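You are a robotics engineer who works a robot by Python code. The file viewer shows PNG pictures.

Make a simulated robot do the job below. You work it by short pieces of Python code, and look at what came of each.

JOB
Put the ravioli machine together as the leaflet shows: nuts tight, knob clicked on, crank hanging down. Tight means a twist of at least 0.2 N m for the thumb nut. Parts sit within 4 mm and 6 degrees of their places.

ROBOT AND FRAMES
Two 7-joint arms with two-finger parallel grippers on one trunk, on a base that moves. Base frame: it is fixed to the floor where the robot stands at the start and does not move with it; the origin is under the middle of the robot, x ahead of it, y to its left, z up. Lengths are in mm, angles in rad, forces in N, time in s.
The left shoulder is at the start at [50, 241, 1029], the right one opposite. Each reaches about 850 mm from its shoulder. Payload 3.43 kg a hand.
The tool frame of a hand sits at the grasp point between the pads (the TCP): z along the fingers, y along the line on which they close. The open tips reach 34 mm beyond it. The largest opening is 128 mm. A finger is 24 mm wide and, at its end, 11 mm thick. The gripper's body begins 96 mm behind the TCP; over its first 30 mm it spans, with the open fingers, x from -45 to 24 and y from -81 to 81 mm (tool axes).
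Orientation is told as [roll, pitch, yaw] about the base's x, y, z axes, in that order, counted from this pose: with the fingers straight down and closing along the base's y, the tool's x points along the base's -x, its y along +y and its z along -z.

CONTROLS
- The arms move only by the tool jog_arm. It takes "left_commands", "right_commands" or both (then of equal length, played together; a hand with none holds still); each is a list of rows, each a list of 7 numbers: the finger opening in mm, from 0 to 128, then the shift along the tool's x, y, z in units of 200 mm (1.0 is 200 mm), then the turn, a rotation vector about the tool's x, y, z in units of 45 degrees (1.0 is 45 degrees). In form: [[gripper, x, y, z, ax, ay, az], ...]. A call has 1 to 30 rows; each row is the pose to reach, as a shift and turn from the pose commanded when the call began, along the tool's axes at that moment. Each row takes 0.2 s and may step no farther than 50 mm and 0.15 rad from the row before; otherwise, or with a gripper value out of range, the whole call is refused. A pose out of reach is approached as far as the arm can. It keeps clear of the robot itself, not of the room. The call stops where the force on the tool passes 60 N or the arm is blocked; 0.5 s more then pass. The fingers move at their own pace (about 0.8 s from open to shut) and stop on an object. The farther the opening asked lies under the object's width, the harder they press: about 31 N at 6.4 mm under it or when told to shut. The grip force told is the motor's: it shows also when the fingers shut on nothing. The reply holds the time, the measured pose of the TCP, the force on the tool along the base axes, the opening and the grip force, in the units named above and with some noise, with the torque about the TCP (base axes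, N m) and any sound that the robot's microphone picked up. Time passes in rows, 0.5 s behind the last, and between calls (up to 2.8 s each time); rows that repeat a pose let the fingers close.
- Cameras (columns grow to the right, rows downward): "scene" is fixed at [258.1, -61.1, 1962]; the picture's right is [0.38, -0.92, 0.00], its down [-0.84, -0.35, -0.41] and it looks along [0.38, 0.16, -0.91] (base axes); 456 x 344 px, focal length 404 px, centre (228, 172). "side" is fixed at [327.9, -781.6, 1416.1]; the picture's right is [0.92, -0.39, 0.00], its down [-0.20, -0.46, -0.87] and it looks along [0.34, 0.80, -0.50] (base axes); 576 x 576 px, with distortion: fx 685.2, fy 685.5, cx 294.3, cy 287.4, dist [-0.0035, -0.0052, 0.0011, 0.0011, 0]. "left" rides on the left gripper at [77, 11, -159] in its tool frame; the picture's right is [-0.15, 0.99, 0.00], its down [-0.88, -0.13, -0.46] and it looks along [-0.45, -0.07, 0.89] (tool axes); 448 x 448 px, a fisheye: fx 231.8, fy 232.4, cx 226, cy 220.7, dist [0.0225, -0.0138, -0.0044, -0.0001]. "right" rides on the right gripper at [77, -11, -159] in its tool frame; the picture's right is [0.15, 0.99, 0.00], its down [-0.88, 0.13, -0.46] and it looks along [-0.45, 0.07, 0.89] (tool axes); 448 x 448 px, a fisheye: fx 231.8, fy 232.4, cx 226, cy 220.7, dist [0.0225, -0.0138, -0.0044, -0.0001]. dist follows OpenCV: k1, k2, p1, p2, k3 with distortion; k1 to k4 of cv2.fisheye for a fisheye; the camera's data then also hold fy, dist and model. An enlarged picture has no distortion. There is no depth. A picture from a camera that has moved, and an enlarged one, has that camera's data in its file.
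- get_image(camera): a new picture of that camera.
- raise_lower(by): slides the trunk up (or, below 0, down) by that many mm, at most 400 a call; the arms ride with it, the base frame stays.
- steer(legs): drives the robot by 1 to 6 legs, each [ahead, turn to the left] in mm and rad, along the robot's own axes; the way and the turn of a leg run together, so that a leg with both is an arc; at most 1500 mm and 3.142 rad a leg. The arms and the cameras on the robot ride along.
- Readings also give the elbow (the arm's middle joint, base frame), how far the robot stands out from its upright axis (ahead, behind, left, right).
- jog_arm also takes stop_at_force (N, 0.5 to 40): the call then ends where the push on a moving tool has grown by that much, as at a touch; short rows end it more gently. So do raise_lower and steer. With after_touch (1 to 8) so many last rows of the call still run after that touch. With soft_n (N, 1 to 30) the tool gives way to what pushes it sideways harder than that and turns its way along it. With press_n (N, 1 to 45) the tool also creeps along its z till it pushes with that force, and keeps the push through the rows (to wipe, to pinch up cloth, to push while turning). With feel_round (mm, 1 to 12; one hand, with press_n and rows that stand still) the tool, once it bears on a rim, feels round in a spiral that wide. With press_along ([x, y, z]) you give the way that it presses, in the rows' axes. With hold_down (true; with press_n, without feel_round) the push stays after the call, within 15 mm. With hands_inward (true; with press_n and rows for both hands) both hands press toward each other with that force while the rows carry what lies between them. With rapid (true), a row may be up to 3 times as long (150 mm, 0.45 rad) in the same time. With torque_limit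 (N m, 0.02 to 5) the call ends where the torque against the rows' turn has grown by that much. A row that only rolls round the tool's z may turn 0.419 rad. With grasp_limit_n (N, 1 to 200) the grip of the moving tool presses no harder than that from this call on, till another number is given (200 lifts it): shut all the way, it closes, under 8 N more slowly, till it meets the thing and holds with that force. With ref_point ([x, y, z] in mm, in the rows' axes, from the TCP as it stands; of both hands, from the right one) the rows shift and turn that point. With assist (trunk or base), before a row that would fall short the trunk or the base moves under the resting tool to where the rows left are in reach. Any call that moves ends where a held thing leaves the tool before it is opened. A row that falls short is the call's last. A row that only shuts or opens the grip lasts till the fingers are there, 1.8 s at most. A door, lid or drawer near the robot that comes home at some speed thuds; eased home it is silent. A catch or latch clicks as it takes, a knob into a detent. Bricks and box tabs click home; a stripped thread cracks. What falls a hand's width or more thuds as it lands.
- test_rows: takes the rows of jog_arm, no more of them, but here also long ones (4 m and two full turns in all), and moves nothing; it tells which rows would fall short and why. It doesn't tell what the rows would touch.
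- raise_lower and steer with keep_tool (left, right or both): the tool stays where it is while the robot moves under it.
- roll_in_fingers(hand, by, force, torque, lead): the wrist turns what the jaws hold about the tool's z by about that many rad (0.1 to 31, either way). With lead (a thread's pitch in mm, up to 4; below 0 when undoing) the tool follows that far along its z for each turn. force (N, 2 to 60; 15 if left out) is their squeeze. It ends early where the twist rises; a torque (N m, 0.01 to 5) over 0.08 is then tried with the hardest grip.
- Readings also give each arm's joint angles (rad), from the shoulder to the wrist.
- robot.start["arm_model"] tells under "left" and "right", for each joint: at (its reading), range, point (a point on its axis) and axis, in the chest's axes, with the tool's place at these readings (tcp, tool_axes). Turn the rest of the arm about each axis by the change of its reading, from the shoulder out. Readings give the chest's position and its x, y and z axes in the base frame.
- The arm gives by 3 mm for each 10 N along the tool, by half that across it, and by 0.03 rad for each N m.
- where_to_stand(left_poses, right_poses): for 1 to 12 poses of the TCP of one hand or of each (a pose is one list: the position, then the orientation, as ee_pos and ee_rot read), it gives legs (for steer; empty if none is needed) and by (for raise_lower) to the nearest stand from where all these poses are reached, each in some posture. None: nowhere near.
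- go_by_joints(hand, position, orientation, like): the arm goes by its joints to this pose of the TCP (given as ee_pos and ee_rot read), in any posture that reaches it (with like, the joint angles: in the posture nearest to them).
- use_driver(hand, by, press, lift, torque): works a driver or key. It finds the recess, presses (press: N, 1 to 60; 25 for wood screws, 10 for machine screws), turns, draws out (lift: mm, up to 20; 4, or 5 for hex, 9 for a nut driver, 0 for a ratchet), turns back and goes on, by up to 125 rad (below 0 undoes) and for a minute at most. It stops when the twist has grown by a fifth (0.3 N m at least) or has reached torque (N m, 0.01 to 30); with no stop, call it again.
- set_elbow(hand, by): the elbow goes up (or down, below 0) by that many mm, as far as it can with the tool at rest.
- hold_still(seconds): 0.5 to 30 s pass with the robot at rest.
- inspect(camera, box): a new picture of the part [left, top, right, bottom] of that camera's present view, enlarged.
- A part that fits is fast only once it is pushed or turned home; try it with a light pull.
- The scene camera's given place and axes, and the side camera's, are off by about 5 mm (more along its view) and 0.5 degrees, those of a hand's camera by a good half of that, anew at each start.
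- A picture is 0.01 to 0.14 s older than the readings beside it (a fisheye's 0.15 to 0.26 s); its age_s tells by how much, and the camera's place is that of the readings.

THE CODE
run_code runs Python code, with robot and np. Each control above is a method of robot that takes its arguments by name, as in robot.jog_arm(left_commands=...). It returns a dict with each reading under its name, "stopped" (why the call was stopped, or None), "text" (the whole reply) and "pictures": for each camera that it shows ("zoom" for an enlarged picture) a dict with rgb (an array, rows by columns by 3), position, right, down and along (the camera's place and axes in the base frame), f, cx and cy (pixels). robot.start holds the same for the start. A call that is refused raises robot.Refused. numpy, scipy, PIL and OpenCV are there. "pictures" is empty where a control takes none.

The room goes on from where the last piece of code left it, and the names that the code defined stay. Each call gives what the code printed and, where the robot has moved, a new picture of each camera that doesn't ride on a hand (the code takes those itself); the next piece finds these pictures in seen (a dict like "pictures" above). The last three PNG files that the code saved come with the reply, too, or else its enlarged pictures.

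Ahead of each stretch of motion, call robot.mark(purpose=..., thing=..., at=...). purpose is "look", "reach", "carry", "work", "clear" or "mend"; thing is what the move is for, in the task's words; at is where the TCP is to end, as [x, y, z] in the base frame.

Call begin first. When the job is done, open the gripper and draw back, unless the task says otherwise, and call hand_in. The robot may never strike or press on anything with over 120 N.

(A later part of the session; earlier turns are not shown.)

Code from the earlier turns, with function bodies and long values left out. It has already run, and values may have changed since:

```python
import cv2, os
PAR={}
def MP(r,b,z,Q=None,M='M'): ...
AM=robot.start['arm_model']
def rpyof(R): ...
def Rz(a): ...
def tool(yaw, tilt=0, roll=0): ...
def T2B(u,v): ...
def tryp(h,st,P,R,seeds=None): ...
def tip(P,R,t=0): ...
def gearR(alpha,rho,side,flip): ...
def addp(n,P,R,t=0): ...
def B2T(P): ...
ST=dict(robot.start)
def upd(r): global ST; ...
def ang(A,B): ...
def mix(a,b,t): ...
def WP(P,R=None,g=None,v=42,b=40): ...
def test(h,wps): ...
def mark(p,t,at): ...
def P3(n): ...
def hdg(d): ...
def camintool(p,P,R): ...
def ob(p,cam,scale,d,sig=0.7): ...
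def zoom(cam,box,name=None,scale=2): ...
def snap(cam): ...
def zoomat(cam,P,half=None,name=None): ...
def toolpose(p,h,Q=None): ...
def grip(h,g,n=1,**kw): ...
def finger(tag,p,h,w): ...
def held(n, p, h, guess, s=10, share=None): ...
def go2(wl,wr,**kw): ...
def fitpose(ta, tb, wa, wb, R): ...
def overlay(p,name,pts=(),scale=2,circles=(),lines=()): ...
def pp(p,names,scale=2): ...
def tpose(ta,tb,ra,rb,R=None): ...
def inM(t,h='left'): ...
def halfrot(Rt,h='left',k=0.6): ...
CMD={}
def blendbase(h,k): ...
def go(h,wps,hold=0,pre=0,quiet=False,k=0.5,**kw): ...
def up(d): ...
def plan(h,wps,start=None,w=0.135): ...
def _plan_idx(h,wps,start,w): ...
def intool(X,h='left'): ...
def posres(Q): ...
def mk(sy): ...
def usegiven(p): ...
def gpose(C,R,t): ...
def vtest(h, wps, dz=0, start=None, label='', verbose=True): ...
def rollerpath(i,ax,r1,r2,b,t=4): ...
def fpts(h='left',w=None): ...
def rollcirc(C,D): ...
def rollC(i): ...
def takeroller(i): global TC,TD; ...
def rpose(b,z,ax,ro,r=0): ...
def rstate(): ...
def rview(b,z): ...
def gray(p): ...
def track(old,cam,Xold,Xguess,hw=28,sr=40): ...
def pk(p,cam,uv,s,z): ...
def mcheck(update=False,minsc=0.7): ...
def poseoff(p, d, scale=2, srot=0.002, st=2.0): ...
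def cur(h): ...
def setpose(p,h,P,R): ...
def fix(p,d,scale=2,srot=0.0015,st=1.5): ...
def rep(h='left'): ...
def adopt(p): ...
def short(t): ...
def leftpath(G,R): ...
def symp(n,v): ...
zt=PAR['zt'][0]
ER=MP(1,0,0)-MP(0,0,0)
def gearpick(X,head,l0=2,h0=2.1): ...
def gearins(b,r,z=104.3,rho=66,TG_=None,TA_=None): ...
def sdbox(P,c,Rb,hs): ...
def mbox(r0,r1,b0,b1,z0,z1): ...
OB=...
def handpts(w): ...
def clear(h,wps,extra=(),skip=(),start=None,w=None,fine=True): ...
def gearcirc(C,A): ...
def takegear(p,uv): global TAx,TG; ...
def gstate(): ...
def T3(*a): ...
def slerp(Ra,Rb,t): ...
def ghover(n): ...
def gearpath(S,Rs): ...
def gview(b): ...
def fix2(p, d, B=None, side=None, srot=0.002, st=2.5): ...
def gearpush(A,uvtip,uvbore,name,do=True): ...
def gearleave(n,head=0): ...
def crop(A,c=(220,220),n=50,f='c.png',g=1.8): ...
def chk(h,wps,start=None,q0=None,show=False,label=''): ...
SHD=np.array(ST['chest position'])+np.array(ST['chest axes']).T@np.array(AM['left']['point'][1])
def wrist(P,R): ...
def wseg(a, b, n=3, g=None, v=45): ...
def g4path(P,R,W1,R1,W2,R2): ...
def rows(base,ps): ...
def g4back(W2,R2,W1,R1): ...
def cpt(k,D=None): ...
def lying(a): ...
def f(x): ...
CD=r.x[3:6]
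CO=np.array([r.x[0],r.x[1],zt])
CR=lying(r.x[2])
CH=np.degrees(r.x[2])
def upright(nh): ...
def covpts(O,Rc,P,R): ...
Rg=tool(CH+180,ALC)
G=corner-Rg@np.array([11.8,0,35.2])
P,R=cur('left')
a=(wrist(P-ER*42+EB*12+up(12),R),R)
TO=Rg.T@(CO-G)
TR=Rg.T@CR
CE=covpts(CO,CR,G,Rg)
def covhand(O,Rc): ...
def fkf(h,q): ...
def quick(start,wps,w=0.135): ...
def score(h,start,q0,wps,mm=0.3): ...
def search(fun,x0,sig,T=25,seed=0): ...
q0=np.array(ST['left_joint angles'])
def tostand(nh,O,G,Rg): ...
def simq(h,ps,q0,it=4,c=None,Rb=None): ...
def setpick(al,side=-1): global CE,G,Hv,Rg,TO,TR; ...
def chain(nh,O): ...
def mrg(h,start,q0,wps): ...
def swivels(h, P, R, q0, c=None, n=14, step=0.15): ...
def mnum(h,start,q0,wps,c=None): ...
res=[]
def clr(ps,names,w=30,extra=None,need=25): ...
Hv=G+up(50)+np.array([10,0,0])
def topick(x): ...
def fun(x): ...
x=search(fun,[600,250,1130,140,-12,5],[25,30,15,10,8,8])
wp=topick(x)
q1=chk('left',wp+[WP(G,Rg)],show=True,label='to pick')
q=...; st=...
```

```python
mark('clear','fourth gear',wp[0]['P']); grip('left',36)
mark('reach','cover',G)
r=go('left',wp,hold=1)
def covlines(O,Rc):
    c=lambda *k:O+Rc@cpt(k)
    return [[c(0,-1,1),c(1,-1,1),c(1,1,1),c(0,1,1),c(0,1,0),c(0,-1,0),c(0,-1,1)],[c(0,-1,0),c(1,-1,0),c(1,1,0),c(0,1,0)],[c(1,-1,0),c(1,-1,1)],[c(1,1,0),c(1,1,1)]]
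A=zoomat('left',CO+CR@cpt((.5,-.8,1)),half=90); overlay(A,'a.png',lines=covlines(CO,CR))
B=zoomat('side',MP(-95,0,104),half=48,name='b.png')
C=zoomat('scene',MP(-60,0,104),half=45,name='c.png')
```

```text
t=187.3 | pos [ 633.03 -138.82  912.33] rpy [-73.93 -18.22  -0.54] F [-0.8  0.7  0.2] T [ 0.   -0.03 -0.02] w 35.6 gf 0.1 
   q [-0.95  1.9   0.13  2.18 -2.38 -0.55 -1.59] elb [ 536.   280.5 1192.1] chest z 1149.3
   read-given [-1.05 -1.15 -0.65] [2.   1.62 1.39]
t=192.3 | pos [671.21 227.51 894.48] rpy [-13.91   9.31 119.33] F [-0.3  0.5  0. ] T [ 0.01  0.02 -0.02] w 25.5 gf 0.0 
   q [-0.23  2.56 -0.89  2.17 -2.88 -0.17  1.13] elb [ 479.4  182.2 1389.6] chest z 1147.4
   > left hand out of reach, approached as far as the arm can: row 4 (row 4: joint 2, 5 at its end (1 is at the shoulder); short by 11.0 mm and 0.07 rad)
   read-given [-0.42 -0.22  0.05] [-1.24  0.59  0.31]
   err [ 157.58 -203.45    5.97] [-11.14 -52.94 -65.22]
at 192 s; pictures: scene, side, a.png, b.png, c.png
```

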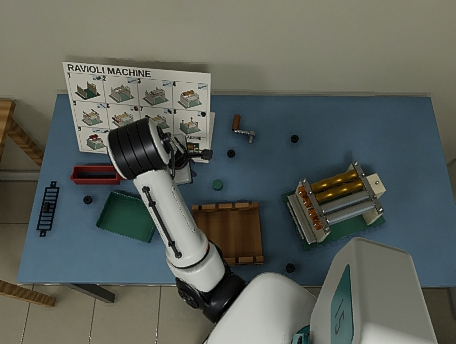

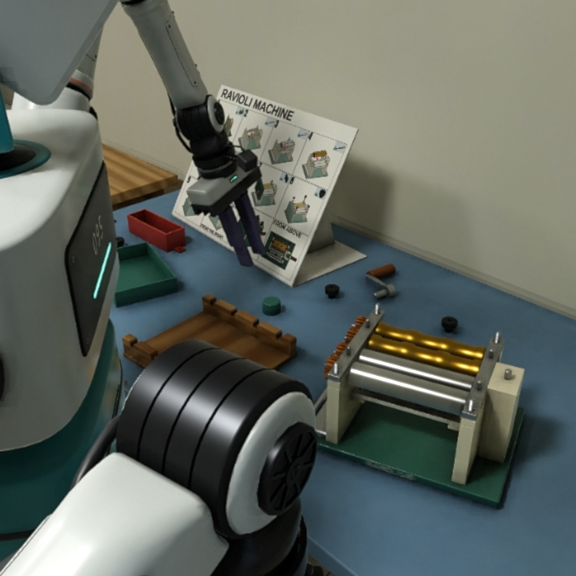

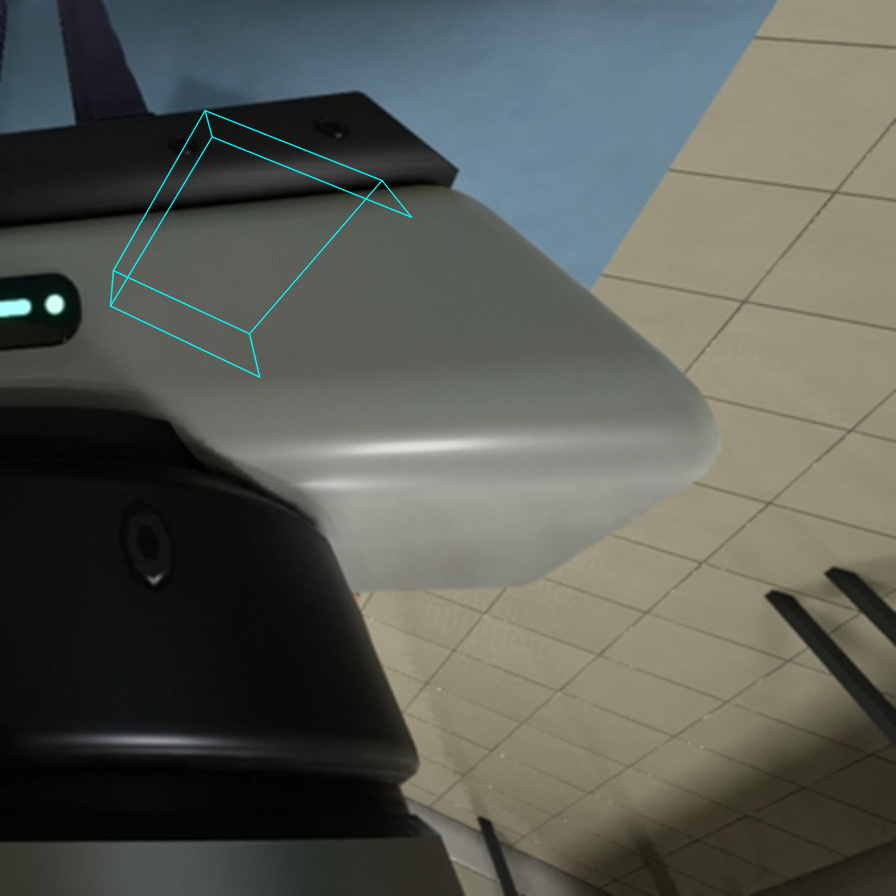

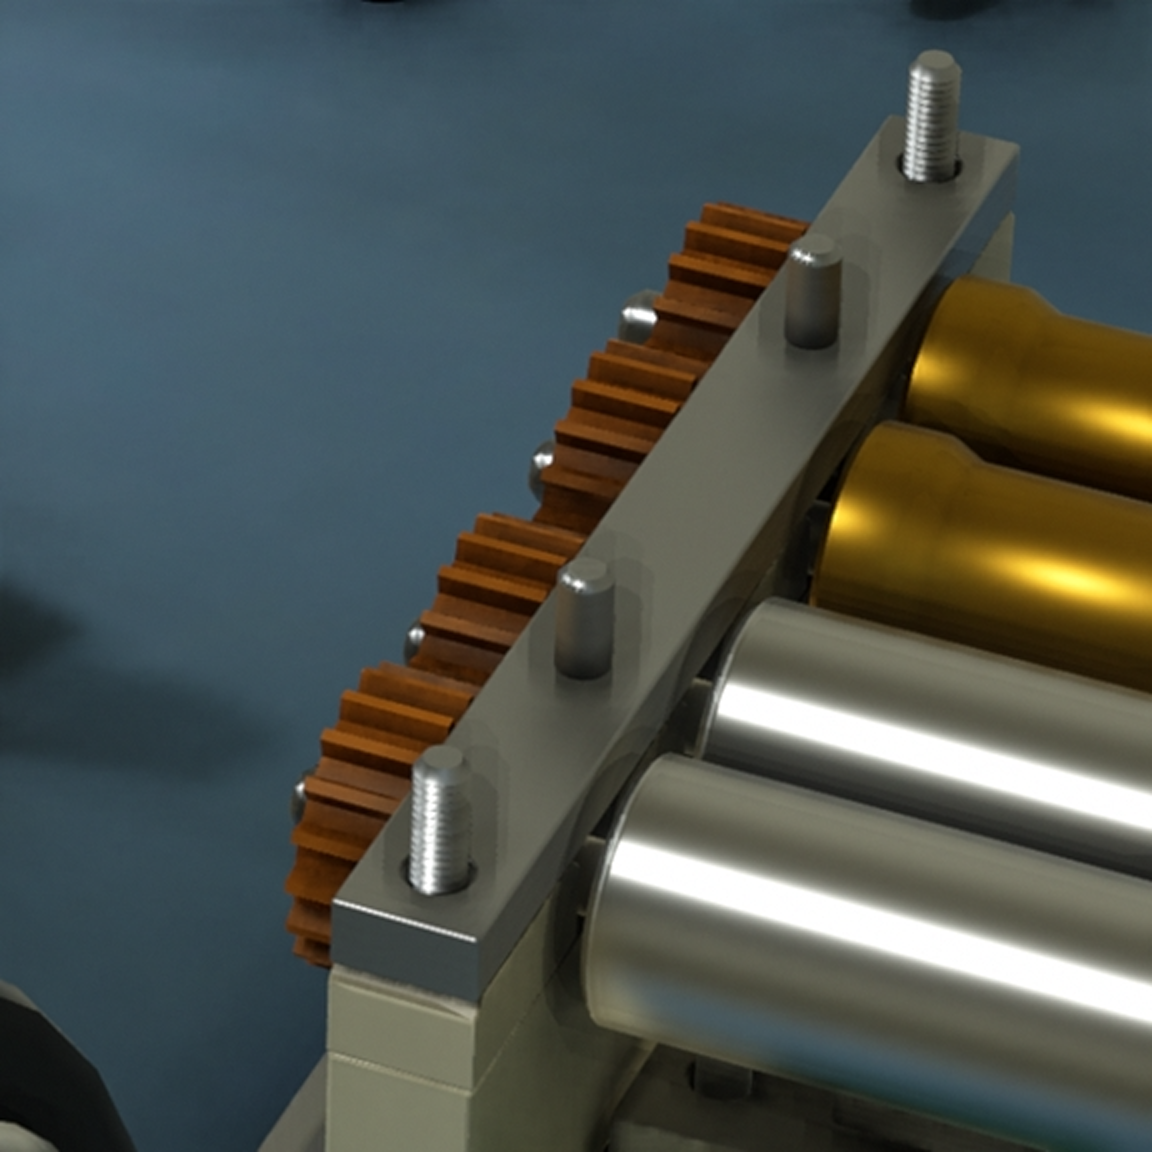

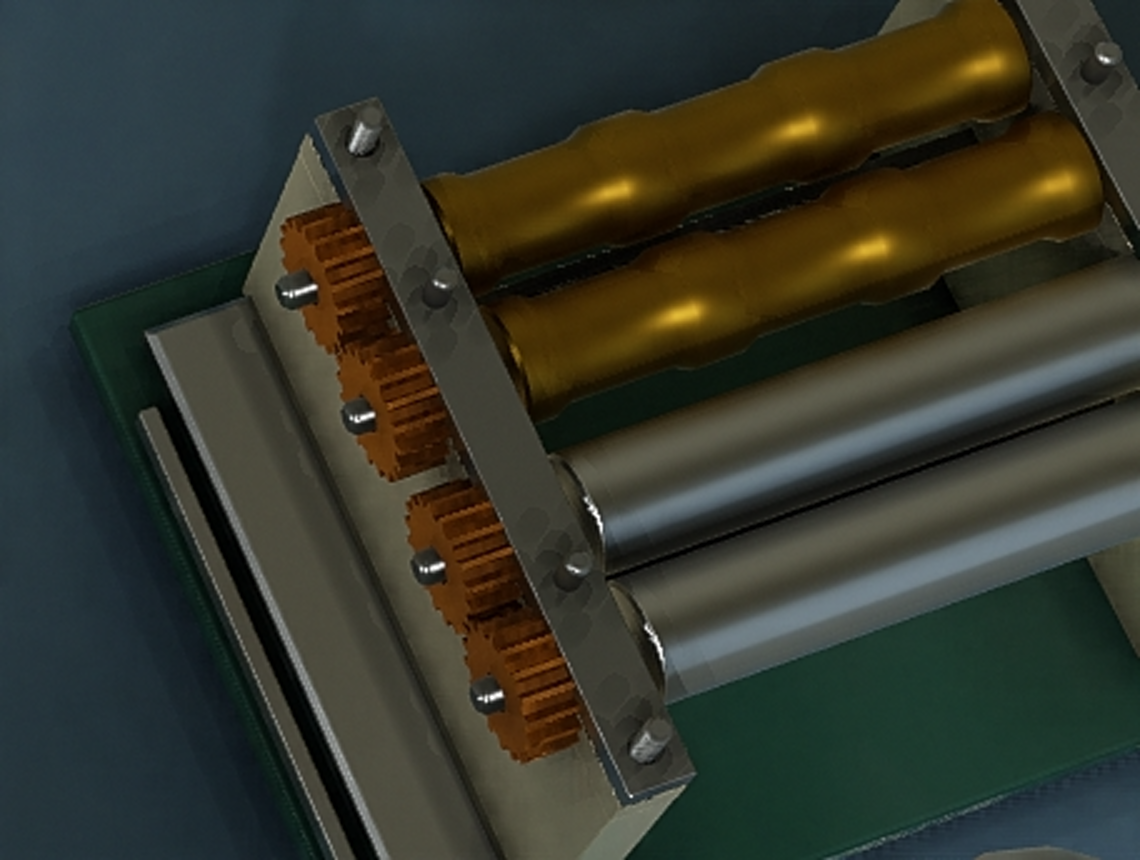

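```python
def jpath(h,qa,qb,n=30):
    c=np.array(ST['chest position']); Rb=np.array(ST['chest axes']).T; out=[]
    for t in np.linspace(0,1,n):
        p,r,pts,_=fkf(h,np.array(qa)*(1-t)+np.array(qb)*t); out.append((Rb@p+c,Rb@r,pts@Rb.T+c))
    return out
def jclear(h,qa,qb,w=30,extra=None,show=True):
    ps=jpath(h,qa,qb); hp=handpts(w) if extra is None else np.vstack([handpts(w),extra]); W=np.concatenate([p[0]+hp[:,:3]@p[1].T for p in ps]); rr=np.tile(hp[:,3],len(ps))
    print(' joint path clearance',{n:round(float((sdbox(W,*b)-rr).min()),1) for n,b in OB.items() if (sdbox(W,*b)-rr).min()<60})
    if show: print('  ',[tuple(p[0].round().astype(int).tolist()) for p in ps[::4]])
qn=np.array(ST['left_joint angles'])
sw=swivels('left',Hv,Rg,q1,n=16)
for z,qs,el in sw[::2]: print(el.round(),qs)
for ez in (1280,1230):
    z,qs,el=min(sw,key=lambda t:abs(t[0]-ez)); print(qs); jclear('left',qn,qs,26)
    s,q=mrg('left',(Hv,Rg),qs,[WP(G,Rg)]); st=(G,Rg); print(s)
    for w in chain(160,(622,292)):
        s,q=mrg('left',st,q,w); st=(w[-1]['P'],w[-1]['R']); print('      ',s)
```

```text
[ 529.  262. 1265.] [-0.59  2.12 -0.9   1.23 -0.51  1.34 -0.58]
[ 515.  271. 1264.] [-0.5   2.09 -0.9   1.23 -0.61  1.37 -0.53]
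[ 555.  242. 1261.] [-0.76  2.2  -0.93  1.23 -0.32  1.29 -0.69]
[ 477.  297. 1252.] [-0.2   1.98 -0.92  1.23 -0.87  1.49 -0.4 ]
[ 466.  304. 1246.] [-0.09  1.95 -0.94  1.23 -0.95  1.53 -0.36]
[ 456.  311. 1239.] [ 0.02  1.92 -0.97  1.23 -1.02  1.58 -0.33]
[ 447.  316. 1231.] [ 0.14  1.9  -1.02  1.23 -1.09  1.62 -0.31]
[ 439.  320. 1224.] [ 0.25  1.88 -1.07  1.23 -1.15  1.66 -0.29]
[ 426.  327. 1208.] [ 0.49  1.84 -1.19  1.23 -1.25  1.73 -0.26]
[ 416.  332. 1194.] [ 0.73  1.82 -1.32  1.23 -1.34  1.79 -0.24]
[ 408.  335. 1180.] [ 0.98  1.81 -1.47  1.23 -1.42  1.85 -0.23]
[ 401.  338. 1165.] [ 1.22  1.81 -1.62  1.23 -1.5   1.91 -0.23]
[ 395.  339. 1150.] [ 1.45  1.82 -1.77  1.23 -1.58  1.97 -0.22]
[-0.59  2.12 -0.9   1.23 -0.51  1.34 -0.58]
 joint path clearance {'leaflet': -8.8, 'table': 57.0, 'hopper': 31.7, 'cover': 27.7, 'small': 58.4}
   [(672, 228, 894), (718, 311, 901), (724, 399, 912), (691, 472, 919), (635, 514, 920), (575, 519, 914), (530, 492, 901), (513, 444, 890)]
 1 rows j1 0.46 err 0 dq 0.06 q [-0.7  2.  -0.8  1.2 -0.6  1.3 -0.5] elb [ 528.  276. 1233.]
       12 rows j2 0.19 err 0 dq 0.19 q [ 1.2  2.4 -2.   1.7 -0.2  0.7 -1.8] elb [ 237.  310. 1208.]
       15 rows j2 0.09 err 0 dq 0.11 q [ 0.4  2.4 -1.   2.  -1.   0.9 -2. ] elb [ 362.  271. 1344.]
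       21 rows j2 0.00 err 0 dq 0.21 q [-0.8  2.6  0.7  2.  -1.1  1.   2.1] elb [ 593.  122. 1329.]
[ 0.14  1.9  -1.02  1.23 -1.09  1.62 -0.31]
 joint path clearance {'leaflet': -8.7, 'table': 57.0, 'hopper': 26.8, 'cover': 26.4, 'small': 58.4}
   [(672, 228, 894), (734, 314, 918), (748, 406, 942), (719, 484, 954), (662, 531, 947), (598, 537, 927), (546, 505, 903), (517, 447, 889)]
 1 rows j6 0.44 err 0 dq 0.05 q [ 0.1  1.8 -1.1  1.2 -1.1  1.5 -0.3] elb [ 453.  321. 1204.]
       12 rows j2 0.11 err 0 dq 0.17 q [ 1.5  2.4 -1.9  1.7 -0.6  0.7 -1.4] elb [ 205.  301. 1151.]
       15 rows j2 0.02 err 0 dq 0.11 q [ 0.9  2.2 -1.2  2.  -1.3  1.3 -1.8] elb [ 320.  318. 1258.]
       21 rows j2 0.00 err 0 dq 0.21 q [-0.8  2.6  0.7  2.  -1.1  1.   2.1] elb [ 593.  122. 1329.]
at 192 s; pictures: none, as the robot has not moved
```

```python
cands=[]
for X in [(600,290,900),(570,320,905),(550,350,905),(530,370,905)]:
  for ori in [(140,5,0),(150,12,0),(160,20,0),(140,15,-8)]:
    Rm=tool(*ori); X=np.array(X,float)
    qm=simq('left',quick((Hv,Rg),[WP(X,Rm)]),[-0.09,1.95,-0.94,1.23,-0.95,1.53,-0.36])[-1][0]
    ps=jpath('left',qn,qm); hp=handpts(26); W=np.concatenate([p[0]+hp[:,:3]@p[1].T for p in ps]); rr=np.tile(hp[:,3],len(ps))
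    cl={n:round(float((sdbox(W,*OB[n])-rr).min())) for n in ('leaflet','cover','hopper','table')}
    L=sum(np.linalg.norm(ps[i+1][0]-ps[i][0]) for i in range(len(ps)-1))+np.linalg.norm(X-Hv)
    print(X,ori,qm.round(2),cl,round(L)); cands.append((X,Rm,qm))
```

```text
[600. 290. 900.] (140, 5, 0) [ 0.3   2.28 -1.    2.03 -1.12  0.9  -0.57] {'leaflet': 15, 'cover': 47, 'hopper': 83, 'table': 57} 447
[600. 290. 900.] (150, 12, 0) [ 0.17  2.25 -0.87  1.97 -1.12  1.01 -0.34] {'leaflet': 6, 'cover': 47, 'hopper': 79, 'table': 57} 458
[600. 290. 900.] (160, 20, 0) [ 0.04  2.18 -0.73  1.87 -1.09  1.18 -0.17] {'leaflet': -6, 'cover': 48, 'hopper': 71, 'table': 57} 490
[600. 290. 900.] (140, 15, -8) [ 0.16  2.15 -0.81  1.87 -1.09  1.19 -0.57] {'leaflet': -5, 'cover': 48, 'hopper': 70, 'table': 57} 500
[570. 320. 905.] (140, 5, 0) [ 0.38  2.35 -1.15  2.02 -1.08  0.87 -0.72] {'leaflet': 22, 'cover': 42, 'hopper': 60, 'table': 57} 443
[570. 320. 905.] (150, 12, 0) [ 0.24  2.31 -1.03  1.98 -1.09  0.96 -0.47] {'leaflet': 15, 'cover': 43, 'hopper': 57, 'table': 57} 447
[570. 320. 905.] (160, 20, 0) [ 0.11  2.25 -0.9   1.89 -1.07  1.12 -0.29] {'leaflet': 4, 'cover': 43, 'hopper': 51, 'table': 57} 472
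[570. 320. 905.] (140, 15, -8) [ 0.23  2.23 -0.97  1.88 -1.06  1.13 -0.7 ] {'leaflet': 5, 'cover': 44, 'hopper': 50, 'table': 57} 486
[550. 350. 905.] (140, 5, 0) [ 0.43  2.37 -1.26  1.97 -1.05  0.86 -0.85] {'leaflet': 24, 'cover': 41, 'hopper': 46, 'table': 57} 444
[550. 350. 905.] (150, 12, 0) [ 0.29  2.34 -1.15  1.94 -1.07  0.93 -0.6 ] {'leaflet': 18, 'cover': 41, 'hopper': 44, 'table': 57} 442
[550. 350. 905.] (160, 20, 0) [ 0.16  2.27 -1.02  1.86 -1.05  1.08 -0.4 ] {'leaflet': 9, 'cover': 40, 'hopper': 40, 'table': 57} 462
[550. 350. 905.] (140, 15, -8) [ 0.27  2.26 -1.09  1.84 -1.05  1.1  -0.81] {'leaflet': 9, 'cover': 41, 'hopper': 39, 'table': 57} 478
[530. 370. 905.] (140, 5, 0) [ 0.47  2.39 -1.34  1.94 -1.03  0.85 -0.94] {'leaflet': 26, 'cover': 41, 'hopper': 45, 'table': 57} 448
[530. 370. 905.] (150, 12, 0) [ 0.32  2.36 -1.24  1.92 -1.05  0.91 -0.68] {'leaflet': 21, 'cover': 41, 'hopper': 45, 'table': 57} 441
[530. 370. 905.] (160, 20, 0) [ 0.19  2.3  -1.12  1.85 -1.04  1.04 -0.48] {'leaflet': 13, 'cover': 41, 'hopper': 40, 'table': 57} 457
[530. 370. 905.] (140, 15, -8) [ 0.31  2.28 -1.18  1.83 -1.03  1.07 -0.89] {'leaflet': 13, 'cover': 39, 'hopper': 41, 'table': 57} 475
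at 192 s; pictures: none, as the robot has not moved
```

```python
cands=[]
for X in [(540,340,910),(520,370,910),(500,380,915)]:
  for ori in [(140,-8,0),(150,-10,5),(160,-5,10),(165,0,12),(150,0,10)]:
    Rm=tool(*ori); X=np.array(X,float)
    qm=simq('left',quick((Hv,Rg),[WP(X,Rm)]),[-0.2,1.98,-0.92,1.23,-0.87,1.49,-0.4])[-1][0]
    ps=jpath('left',qn,qm); hp=handpts(26); W=np.concatenate([p[0]+hp[:,:3]@p[1].T for p in ps]); rr=np.tile(hp[:,3],len(ps))
    cl={n:round(float((sdbox(W,*OB[n])-rr).min())) for n in ('leaflet','cover','hopper','table')}
    L=sum(np.linalg.norm(ps[i+1][0]-ps[i][0]) for i in range(len(ps)-1))+np.linalg.norm(X-Hv)
    print(len(cands),X,ori,qm.round(2),cl,round(L),round(np.degrees(ang(Rm,Rg)))); cands.append((X,Rm,qm))
```

```text
0 [540. 340. 910.] (140, -8, 0) [ 0.61  2.45 -1.44  1.99 -0.85  0.78 -1.13] {'leaflet': 32, 'cover': 46, 'hopper': 53, 'table': 57} 480 65
1 [540. 340. 910.] (150, -10, 5) [ 0.6   2.51 -1.48  2.09 -0.9   0.61 -0.94] {'leaflet': 40, 'cover': 44, 'hopper': 58, 'table': 57} 436 62
2 [540. 340. 910.] (160, -5, 10) [ 0.35  2.55 -1.38  2.19 -1.06  0.44 -0.52] {'leaflet': 46, 'cover': 43, 'hopper': 61, 'table': 57} 364 54
3 [540. 340. 910.] (165, 0, 12) [ 0.18  2.55 -1.27  2.2  -1.12  0.44 -0.26] {'leaflet': 45, 'cover': 43, 'hopper': 61, 'table': 57} 345 48
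4 [540. 340. 910.] (150, 0, 10) [ 0.33  2.53 -1.33  2.18 -1.12  0.51 -0.6 ] {'leaflet': 43, 'cover': 44, 'hopper': 61, 'table': 57} 370 56
5 [520. 370. 910.] (140, -8, 0) [ 0.66  2.46 -1.52  1.91 -0.81  0.82 -1.26] {'leaflet': 31, 'cover': 46, 'hopper': 56, 'table': 57} 497 65
6 [520. 370. 910.] (150, -10, 5) [ 0.67  2.52 -1.56  2.01 -0.86  0.66 -1.08] {'leaflet': 38, 'cover': 44, 'hopper': 58, 'table': 57} 458 62
7 [520. 370. 910.] (160, -5, 10) [ 0.44  2.55 -1.48  2.12 -1.    0.48 -0.68] {'leaflet': 44, 'cover': 43, 'hopper': 59, 'table': 57} 384 54
8 [520. 370. 910.] (165, 0, 12) [ 0.26  2.54 -1.39  2.14 -1.07  0.46 -0.43] {'leaflet': 44, 'cover': 43, 'hopper': 57, 'table': 57} 358 48
9 [520. 370. 910.] (150, 0, 10) [ 0.41  2.53 -1.44  2.11 -1.07  0.53 -0.76] {'leaflet': 42, 'cover': 44, 'hopper': 57, 'table': 57} 386 56
10 [500. 380. 915.] (140, -8, 0) [ 0.7   2.5  -1.57  1.89 -0.8   0.85 -1.32] {'leaflet': 32, 'cover': 51, 'hopper': 68, 'table': 57} 522 65
11 [500. 380. 915.] (150, -10, 5) [ 0.71  2.57 -1.61  1.99 -0.84  0.69 -1.15] {'leaflet': 39, 'cover': 49, 'hopper': 71, 'table': 57} 488 62
12 [500. 380. 915.] (160, -5, 10) [ 1.25  2.57 -1.56  2.1  -1.54  1.13 -0.49] {'leaflet': 37, 'cover': 48, 'hopper': 75, 'table': 57} 579 54
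13 [500. 380. 915.] (165, 0, 12) [ 0.41  2.57 -1.47  2.14 -1.16  0.54 -0.44] {'leaflet': 44, 'cover': 48, 'hopper': 64, 'table': 57} 396 48
14 [500. 380. 915.] (150, 0, 10) [ 0.5   2.57 -1.5   2.11 -1.08  0.58 -0.82] {'leaflet': 43, 'cover': 49, 'hopper': 68, 'table': 57} 418 56
at 192 s; pictures: none, as the robot has not moved
```

```python
for qm in ([0.35,2.40,-1.28,2.05,-1.12,0.66,-0.45],[0.4,2.42,-1.35,2.0,-1.1,0.62,-0.45],[0.5,2.38,-1.4,2.0,-1.15,0.66,-0.45]):
    qm=np.array(qm); X,Rm,_=jpath('left',qn,qm)[-1]; print(X,np.degrees(rpyof(Rm))); jclear('left',qn,qm,26)
    w=[WP(Hv+up(22),Rg,v=42,b=15),WP(Hv,Rg,v=20)]; clear('left',w,start=(X,Rm),w=26); print(mrg('left',(X,Rm),qm,w+[WP(G,Rg)])[0])
```

```text
[554.61 350.48 893.77] [ -6.68  -1.9  158.11]
 joint path clearance {'leaflet': 31.0, 'table': 57.0, 'hopper': 39.4, 'cover': 28.5, 'small': 58.4}
   [(672, 228, 894), (694, 265, 912), (699, 306, 926), (687, 344, 934), (661, 373, 933), (627, 387, 924), (591, 382, 911), (561, 359, 897)]
  clearance {'cover': (27.7, 0.95, (6, 19, 28))}
 7 rows j2 0.20 err 0 dq 0.15 q [-0.1  1.9 -0.9  1.2 -1.   1.5 -0.3] elb [ 470.  312. 1215.]
[553.5  381.37 902.14] [ -9.46   1.22 163.37]
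 joint path clearance {'leaflet': 31.2, 'table': 57.0, 'hopper': 36.9, 'cover': 35.9, 'small': 58.4}
   [(672, 228, 894), (695, 269, 915), (700, 315, 932), (687, 358, 943), (660, 391, 944), (625, 409, 936), (589, 408, 922), (559, 389, 906)]
  clearance {'cover': (27.7, 0.95, (6, 19, 28))}
 7 rows j2 0.19 err 0 dq 0.14 q [-0.1  1.8 -0.9  1.2 -1.   1.5 -0.3] elb [ 469.  313. 1215.]
[549.61 372.38 887.24] [ -7.04   1.88 162.48]
 joint path clearance {'leaflet': 31.2, 'table': 52.5, 'hopper': 27.0, 'cover': 21.5, 'small': 58.4}
   [(672, 228, 894), (696, 271, 916), (699, 318, 933), (685, 361, 942), (656, 394, 941), (620, 409, 929), (584, 405, 911), (555, 381, 891)]
  clearance {'hopper': (30.1, 0.0, (6, -19, 28)), 'cover': (22.5, 0.0, (-6, 19, 28))}
 7 rows j2 0.22 err 0 dq 0.14 q [-0.   1.8 -1.   1.2 -1.   1.5 -0.3] elb [ 460.  317. 1209.]
at 192 s; pictures: none, as the robot has not moved
```

```python
qm=np.array([0.4,2.42,-1.35,2.0,-1.1,0.62,-0.45]); X,Rm,_=jpath('left',qn,qm)[-1]
mark('reach','cover',G)
r=upd(robot.go_by_joints(hand='left',position=[float(v) for v in X],orientation=[float(v) for v in rpyof(Rm)],like=[float(v) for v in qm])); CMD.clear(); rep('left'); print(r['stopped'])
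w=[WP(Hv+up(22),Rg,v=42,b=15),WP(Hv,Rg,v=20)]
t=test('left',w+[WP(G,Rg)])
if not r['stopped'] and 'short' not in t['text']:
    r=go('left',w,hold=1)
    A=zoomat('left',CO+CR@cpt((.5,-.8,1)),half=90); overlay(A,'a.png',lines=covlines(CO,CR))
```

```text
t=195.2 | pos [551.33 381.17 901.65] rpy [ -9.62   1.15 163.13] F [0.2 1.  0.4] T [0.01 0.02 0.01] w 25.5 gf 0.0 
   q [ 0.4   2.42 -1.35  2.   -1.1   0.61 -0.45] elb [ 347.6  263.5 1354.3] chest z 1148.3
   read-given [-0.06 -1.94 -0.11] [ 0.26 -0.06  1.43]
None
10 rows: every row is in reach
t=197.4 | pos [514.91 431.32 888.43] rpy [   0.18  -40.11 -174.62] F [-0.5  0.  -0.4] T [ 0.01  0.02 -0.02] w 25.5 gf 0.0 
   q [-0.1   1.94 -0.93  1.21 -0.95  1.54 -0.37] elb [ 467.6  306.1 1243. ] chest z 1148.3
   read-given [ 0.18 -1.85  0.14] [ 0.56 -4.75  2.43]
   err [ 1.28  0.36 -0.08] [-0.15  0.1   0.09]
at 197 s; pictures: scene, side, a.png
```

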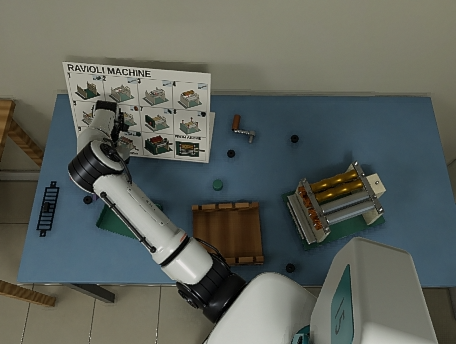

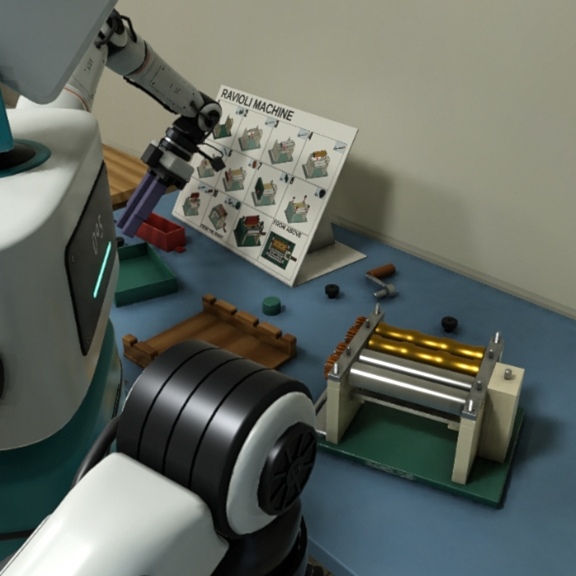

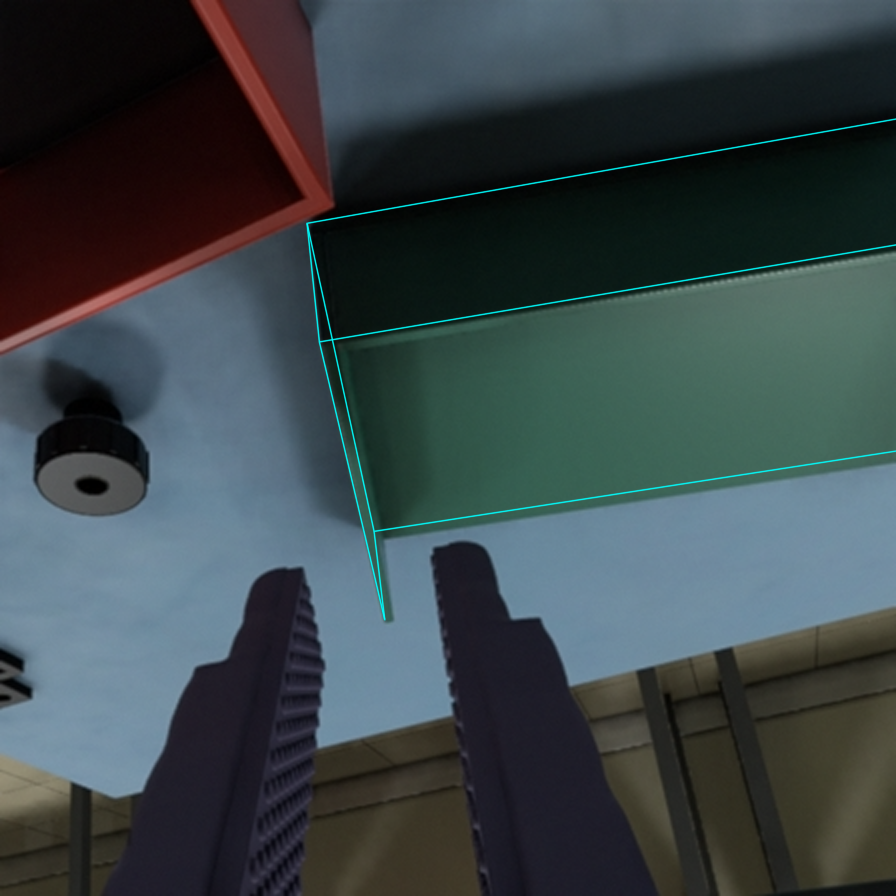

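```python
r=go('left',[WP(G+up(12),Rg,v=20,b=5),WP(G,Rg,v=9)],k=1)
if not r['stopped'] and np.linalg.norm(ST['left_contact_force'])<3: grip('left',0)
A=zoomat('left',CO+CR@cpt((.6,-.6,1)),half=90); overlay(A,'a.png',lines=covlines(CO,CR))
B=zoomat('side',np.array([510,350,830.]),half=48); overlay(B,'b.png',lines=covlines(CO,CR))
```

```text
t=198.7 | pos [502.84 430.49 838.11] rpy [   0.21  -40.13 -174.65] F [-1.5 -0.3  0.5] T [ 0.   -0.01  0.02] w 25.5 gf 0.0 
   q [-0.13  1.84 -0.93  1.19 -0.99  1.47 -0.34] elb [ 468.9  310.5 1213.2] chest z 1148.3
   read-given [-0.08 -1.58 -0.83] [ 1.05 -1.96 -0.31]
   err [-0.79 -0.47 -0.39] [-0.17  0.11  0.08]
t=199.5 | pos [502.88 430.58 838.27] rpy [   0.12  -40.13 -174.64] F [ 0.2 -0.8  0.5] T [ 0.06 -0.02 -0.03] w 2.2 gf 31.3 
   q [-0.13  1.84 -0.93  1.19 -0.99  1.47 -0.34] elb [ 468.9  310.5 1213.2] chest z 1148.3
   read-given [-0.17 -1.56 -0.75] [ 1.4  -1.97 -0.99]
at 200 s; pictures: scene, side, a.png, b.png
```

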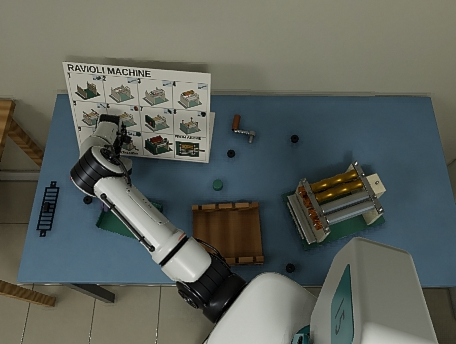

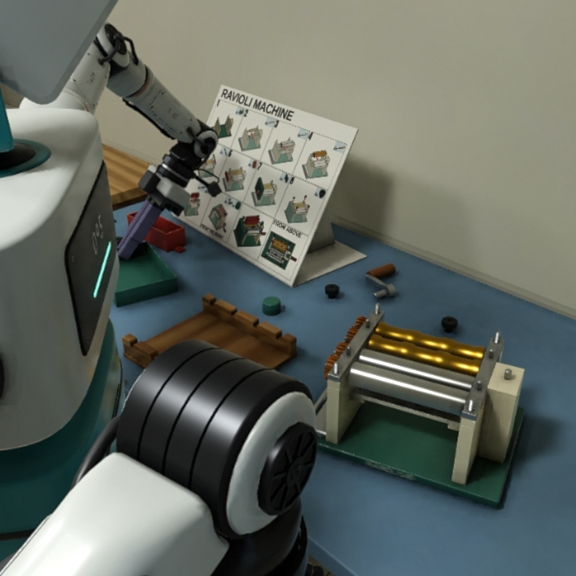

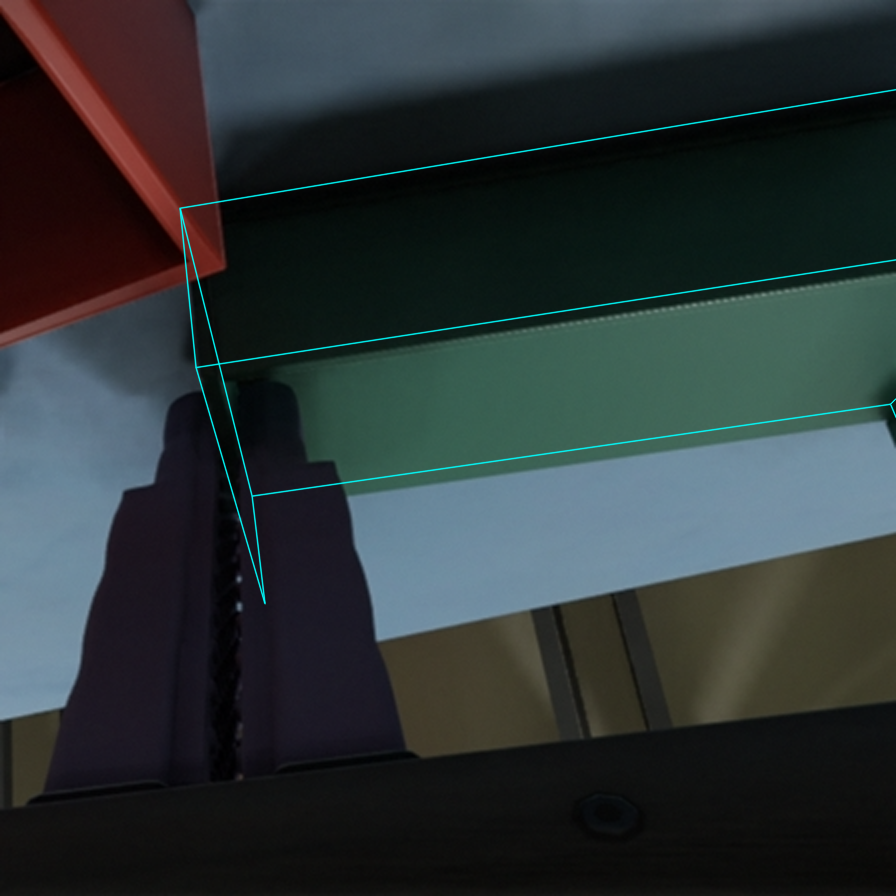

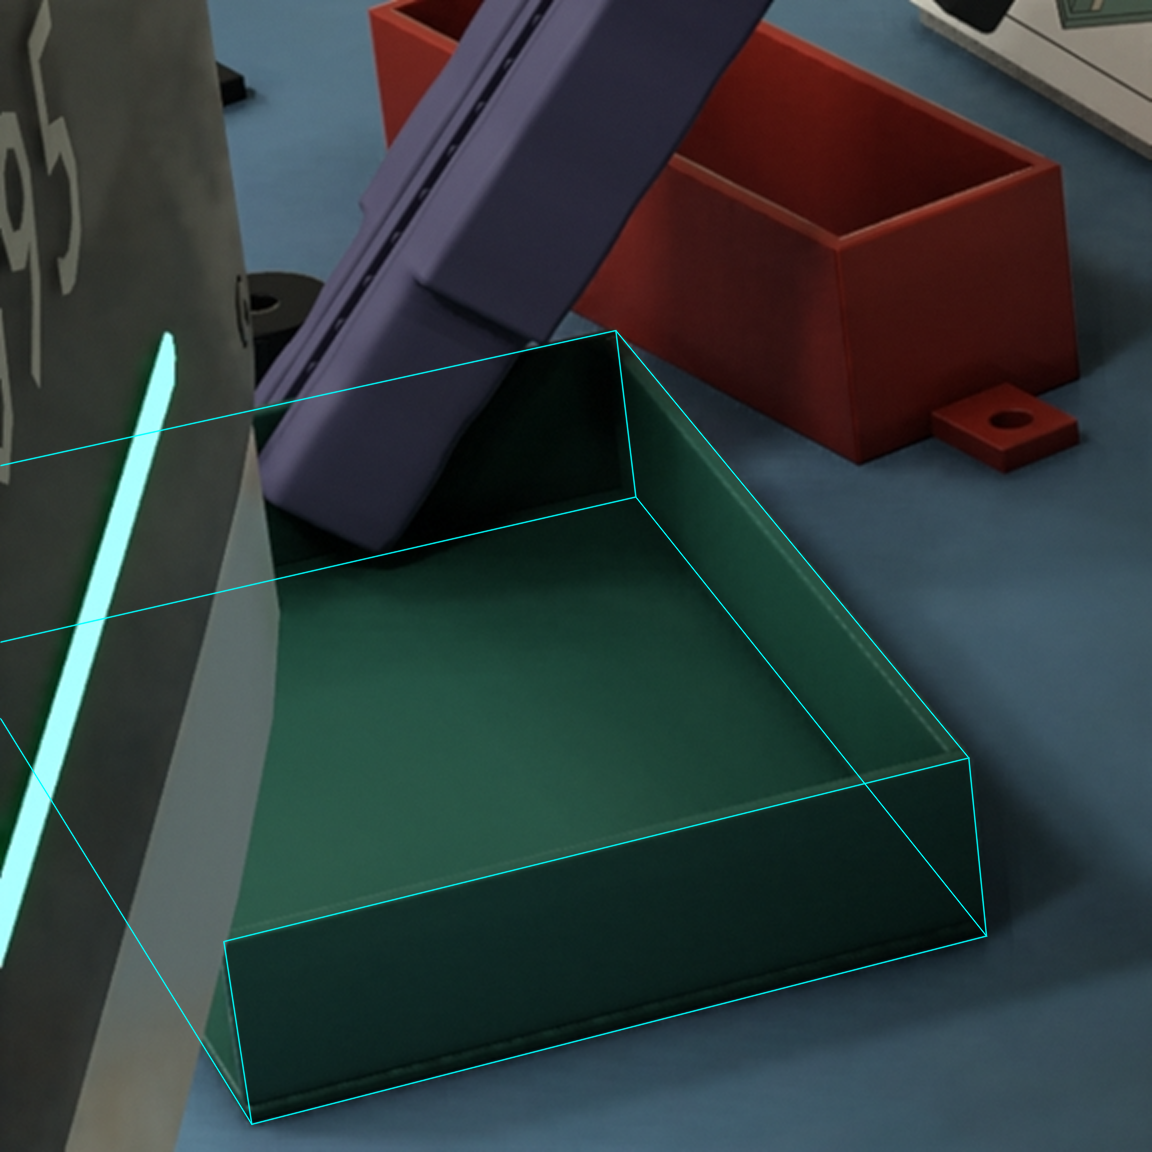

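```python
P,R=cur('left'); TO=R.T@(CO-P); TR=R.T@CR; CE=covpts(CO,CR,P,R)
NH=160; OS=np.array([620,290,zt]); Rc=upright(NH); S,Rs=covhand(OS,Rc)
w2=[WP(P+up(30)+np.array([0,-6,0]),R,v=25,b=15)]+[WP((P*(1-t)+S*t)+up(z),slerp(R,Rs,t),v=40,b=100) for t,z in ((.25,58),(.5,58),(.75,45))]+[WP(S+up(22),Rs,v=30,b=4),WP(S+up(12),Rs,v=10)]
clear('left',w2,extra=CE,w=3,skip=('cover',)); chk('left',w2); r=test('left',w2+[WP(S,Rs)])
```

```text
clearance {'leaflet': (27.6, 0.0, (85, 11, -168)), 'rack': (28.3, 0.94, (-35, 163, 81)), 'table': (7.8, 0.0, (-35, -2, 81)), 'hopper': (22.6, 0.11, (51, -2, 9))}
 15 rows; joint margins [1.04 0.12 0.64 0.77 1.89 0.54 1.52] err 0.1 max dq 0.16 q_end [ 1.43  2.44 -1.93  1.69 -0.5   0.72 -1.48] elb [ 210.  301. 1172.] links {}
15 rows: every row is in reach
at 200 s; pictures: scene, side
```

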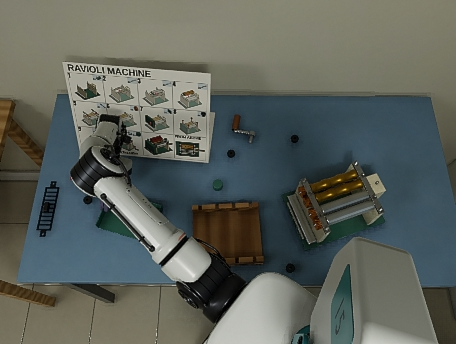

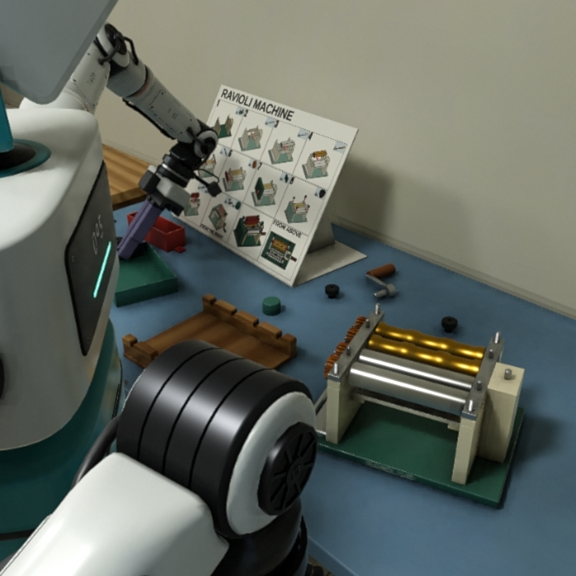

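```python
mark('carry','cover (stand it upright to grip it from above)',S)
ps=plan('left',w2); base=blendbase('left',0.5)
r=upd(robot.jog_arm(left_commands=rows(base,ps[:3]))); CMD['left']=ps[2][:2]; rep('left')
if not r['stopped'] and ST['left_contact_force'][2]>-3 and ST['left_width']<4:
    r=upd(robot.jog_arm(left_commands=rows(ps[2][:2],ps[3:]+[ps[-1]]))); CMD['left']=ps[-1][:2]; rep('left')
def covnow():
    P,R=cur('left'); return P+R@TO,R@TR
O,Rc=covnow(); Cc=O+Rc@cpt((.5,0,.5)); print(O,Rc)
A=zoomat('left',Cc,half=110); overlay(A,'a.png',lines=covlines(O,Rc))
B=zoomat('side',Cc,half=55); overlay(B,'b.png',lines=covlines(O,Rc))
C=zoomat('scene',Cc,half=50); overlay(C,'c.png',lines=covlines(O,Rc),scale=2.5)
```

```text
t=200.6 | pos [516.04 420.72 889.01] rpy [   2.63  -28.33 -178.48] F [-0.2  0.8 -0.9] T [ 0.09 -0.03  0.02] w 2.2 gf 30.5 
   q [ 0.06  2.09 -1.13  1.41 -0.83  1.29 -0.44] elb [ 441.3  294.4 1285.1] chest z 1148.2
   read-given [-1.29  0.16  0.18] [-0.1   0.96 -2.91]
t=203.2 | pos [609.71 379.64 889.15] rpy [ -0.08  50.27 159.94] F [ 0.1  0.  -1.4] T [0.07 0.   0.04] w 2.2 gf 30.5 
   q [ 1.45  2.44 -1.93  1.69 -0.51  0.72 -1.48] elb [ 209.2  301.7 1167.5] chest z 1148.3
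   read-given [-0.82  0.32 -0.09] [-0.31 -2.59  0.03]
[620.15 289.93 810.5 ] [[-0.01 -0.34 -0.94]
 [ 0.   -0.94  0.34]
 [ 1.   -0.   -0.01]]
at 203 s; pictures: scene, side, a.png, b.png, c.png
```

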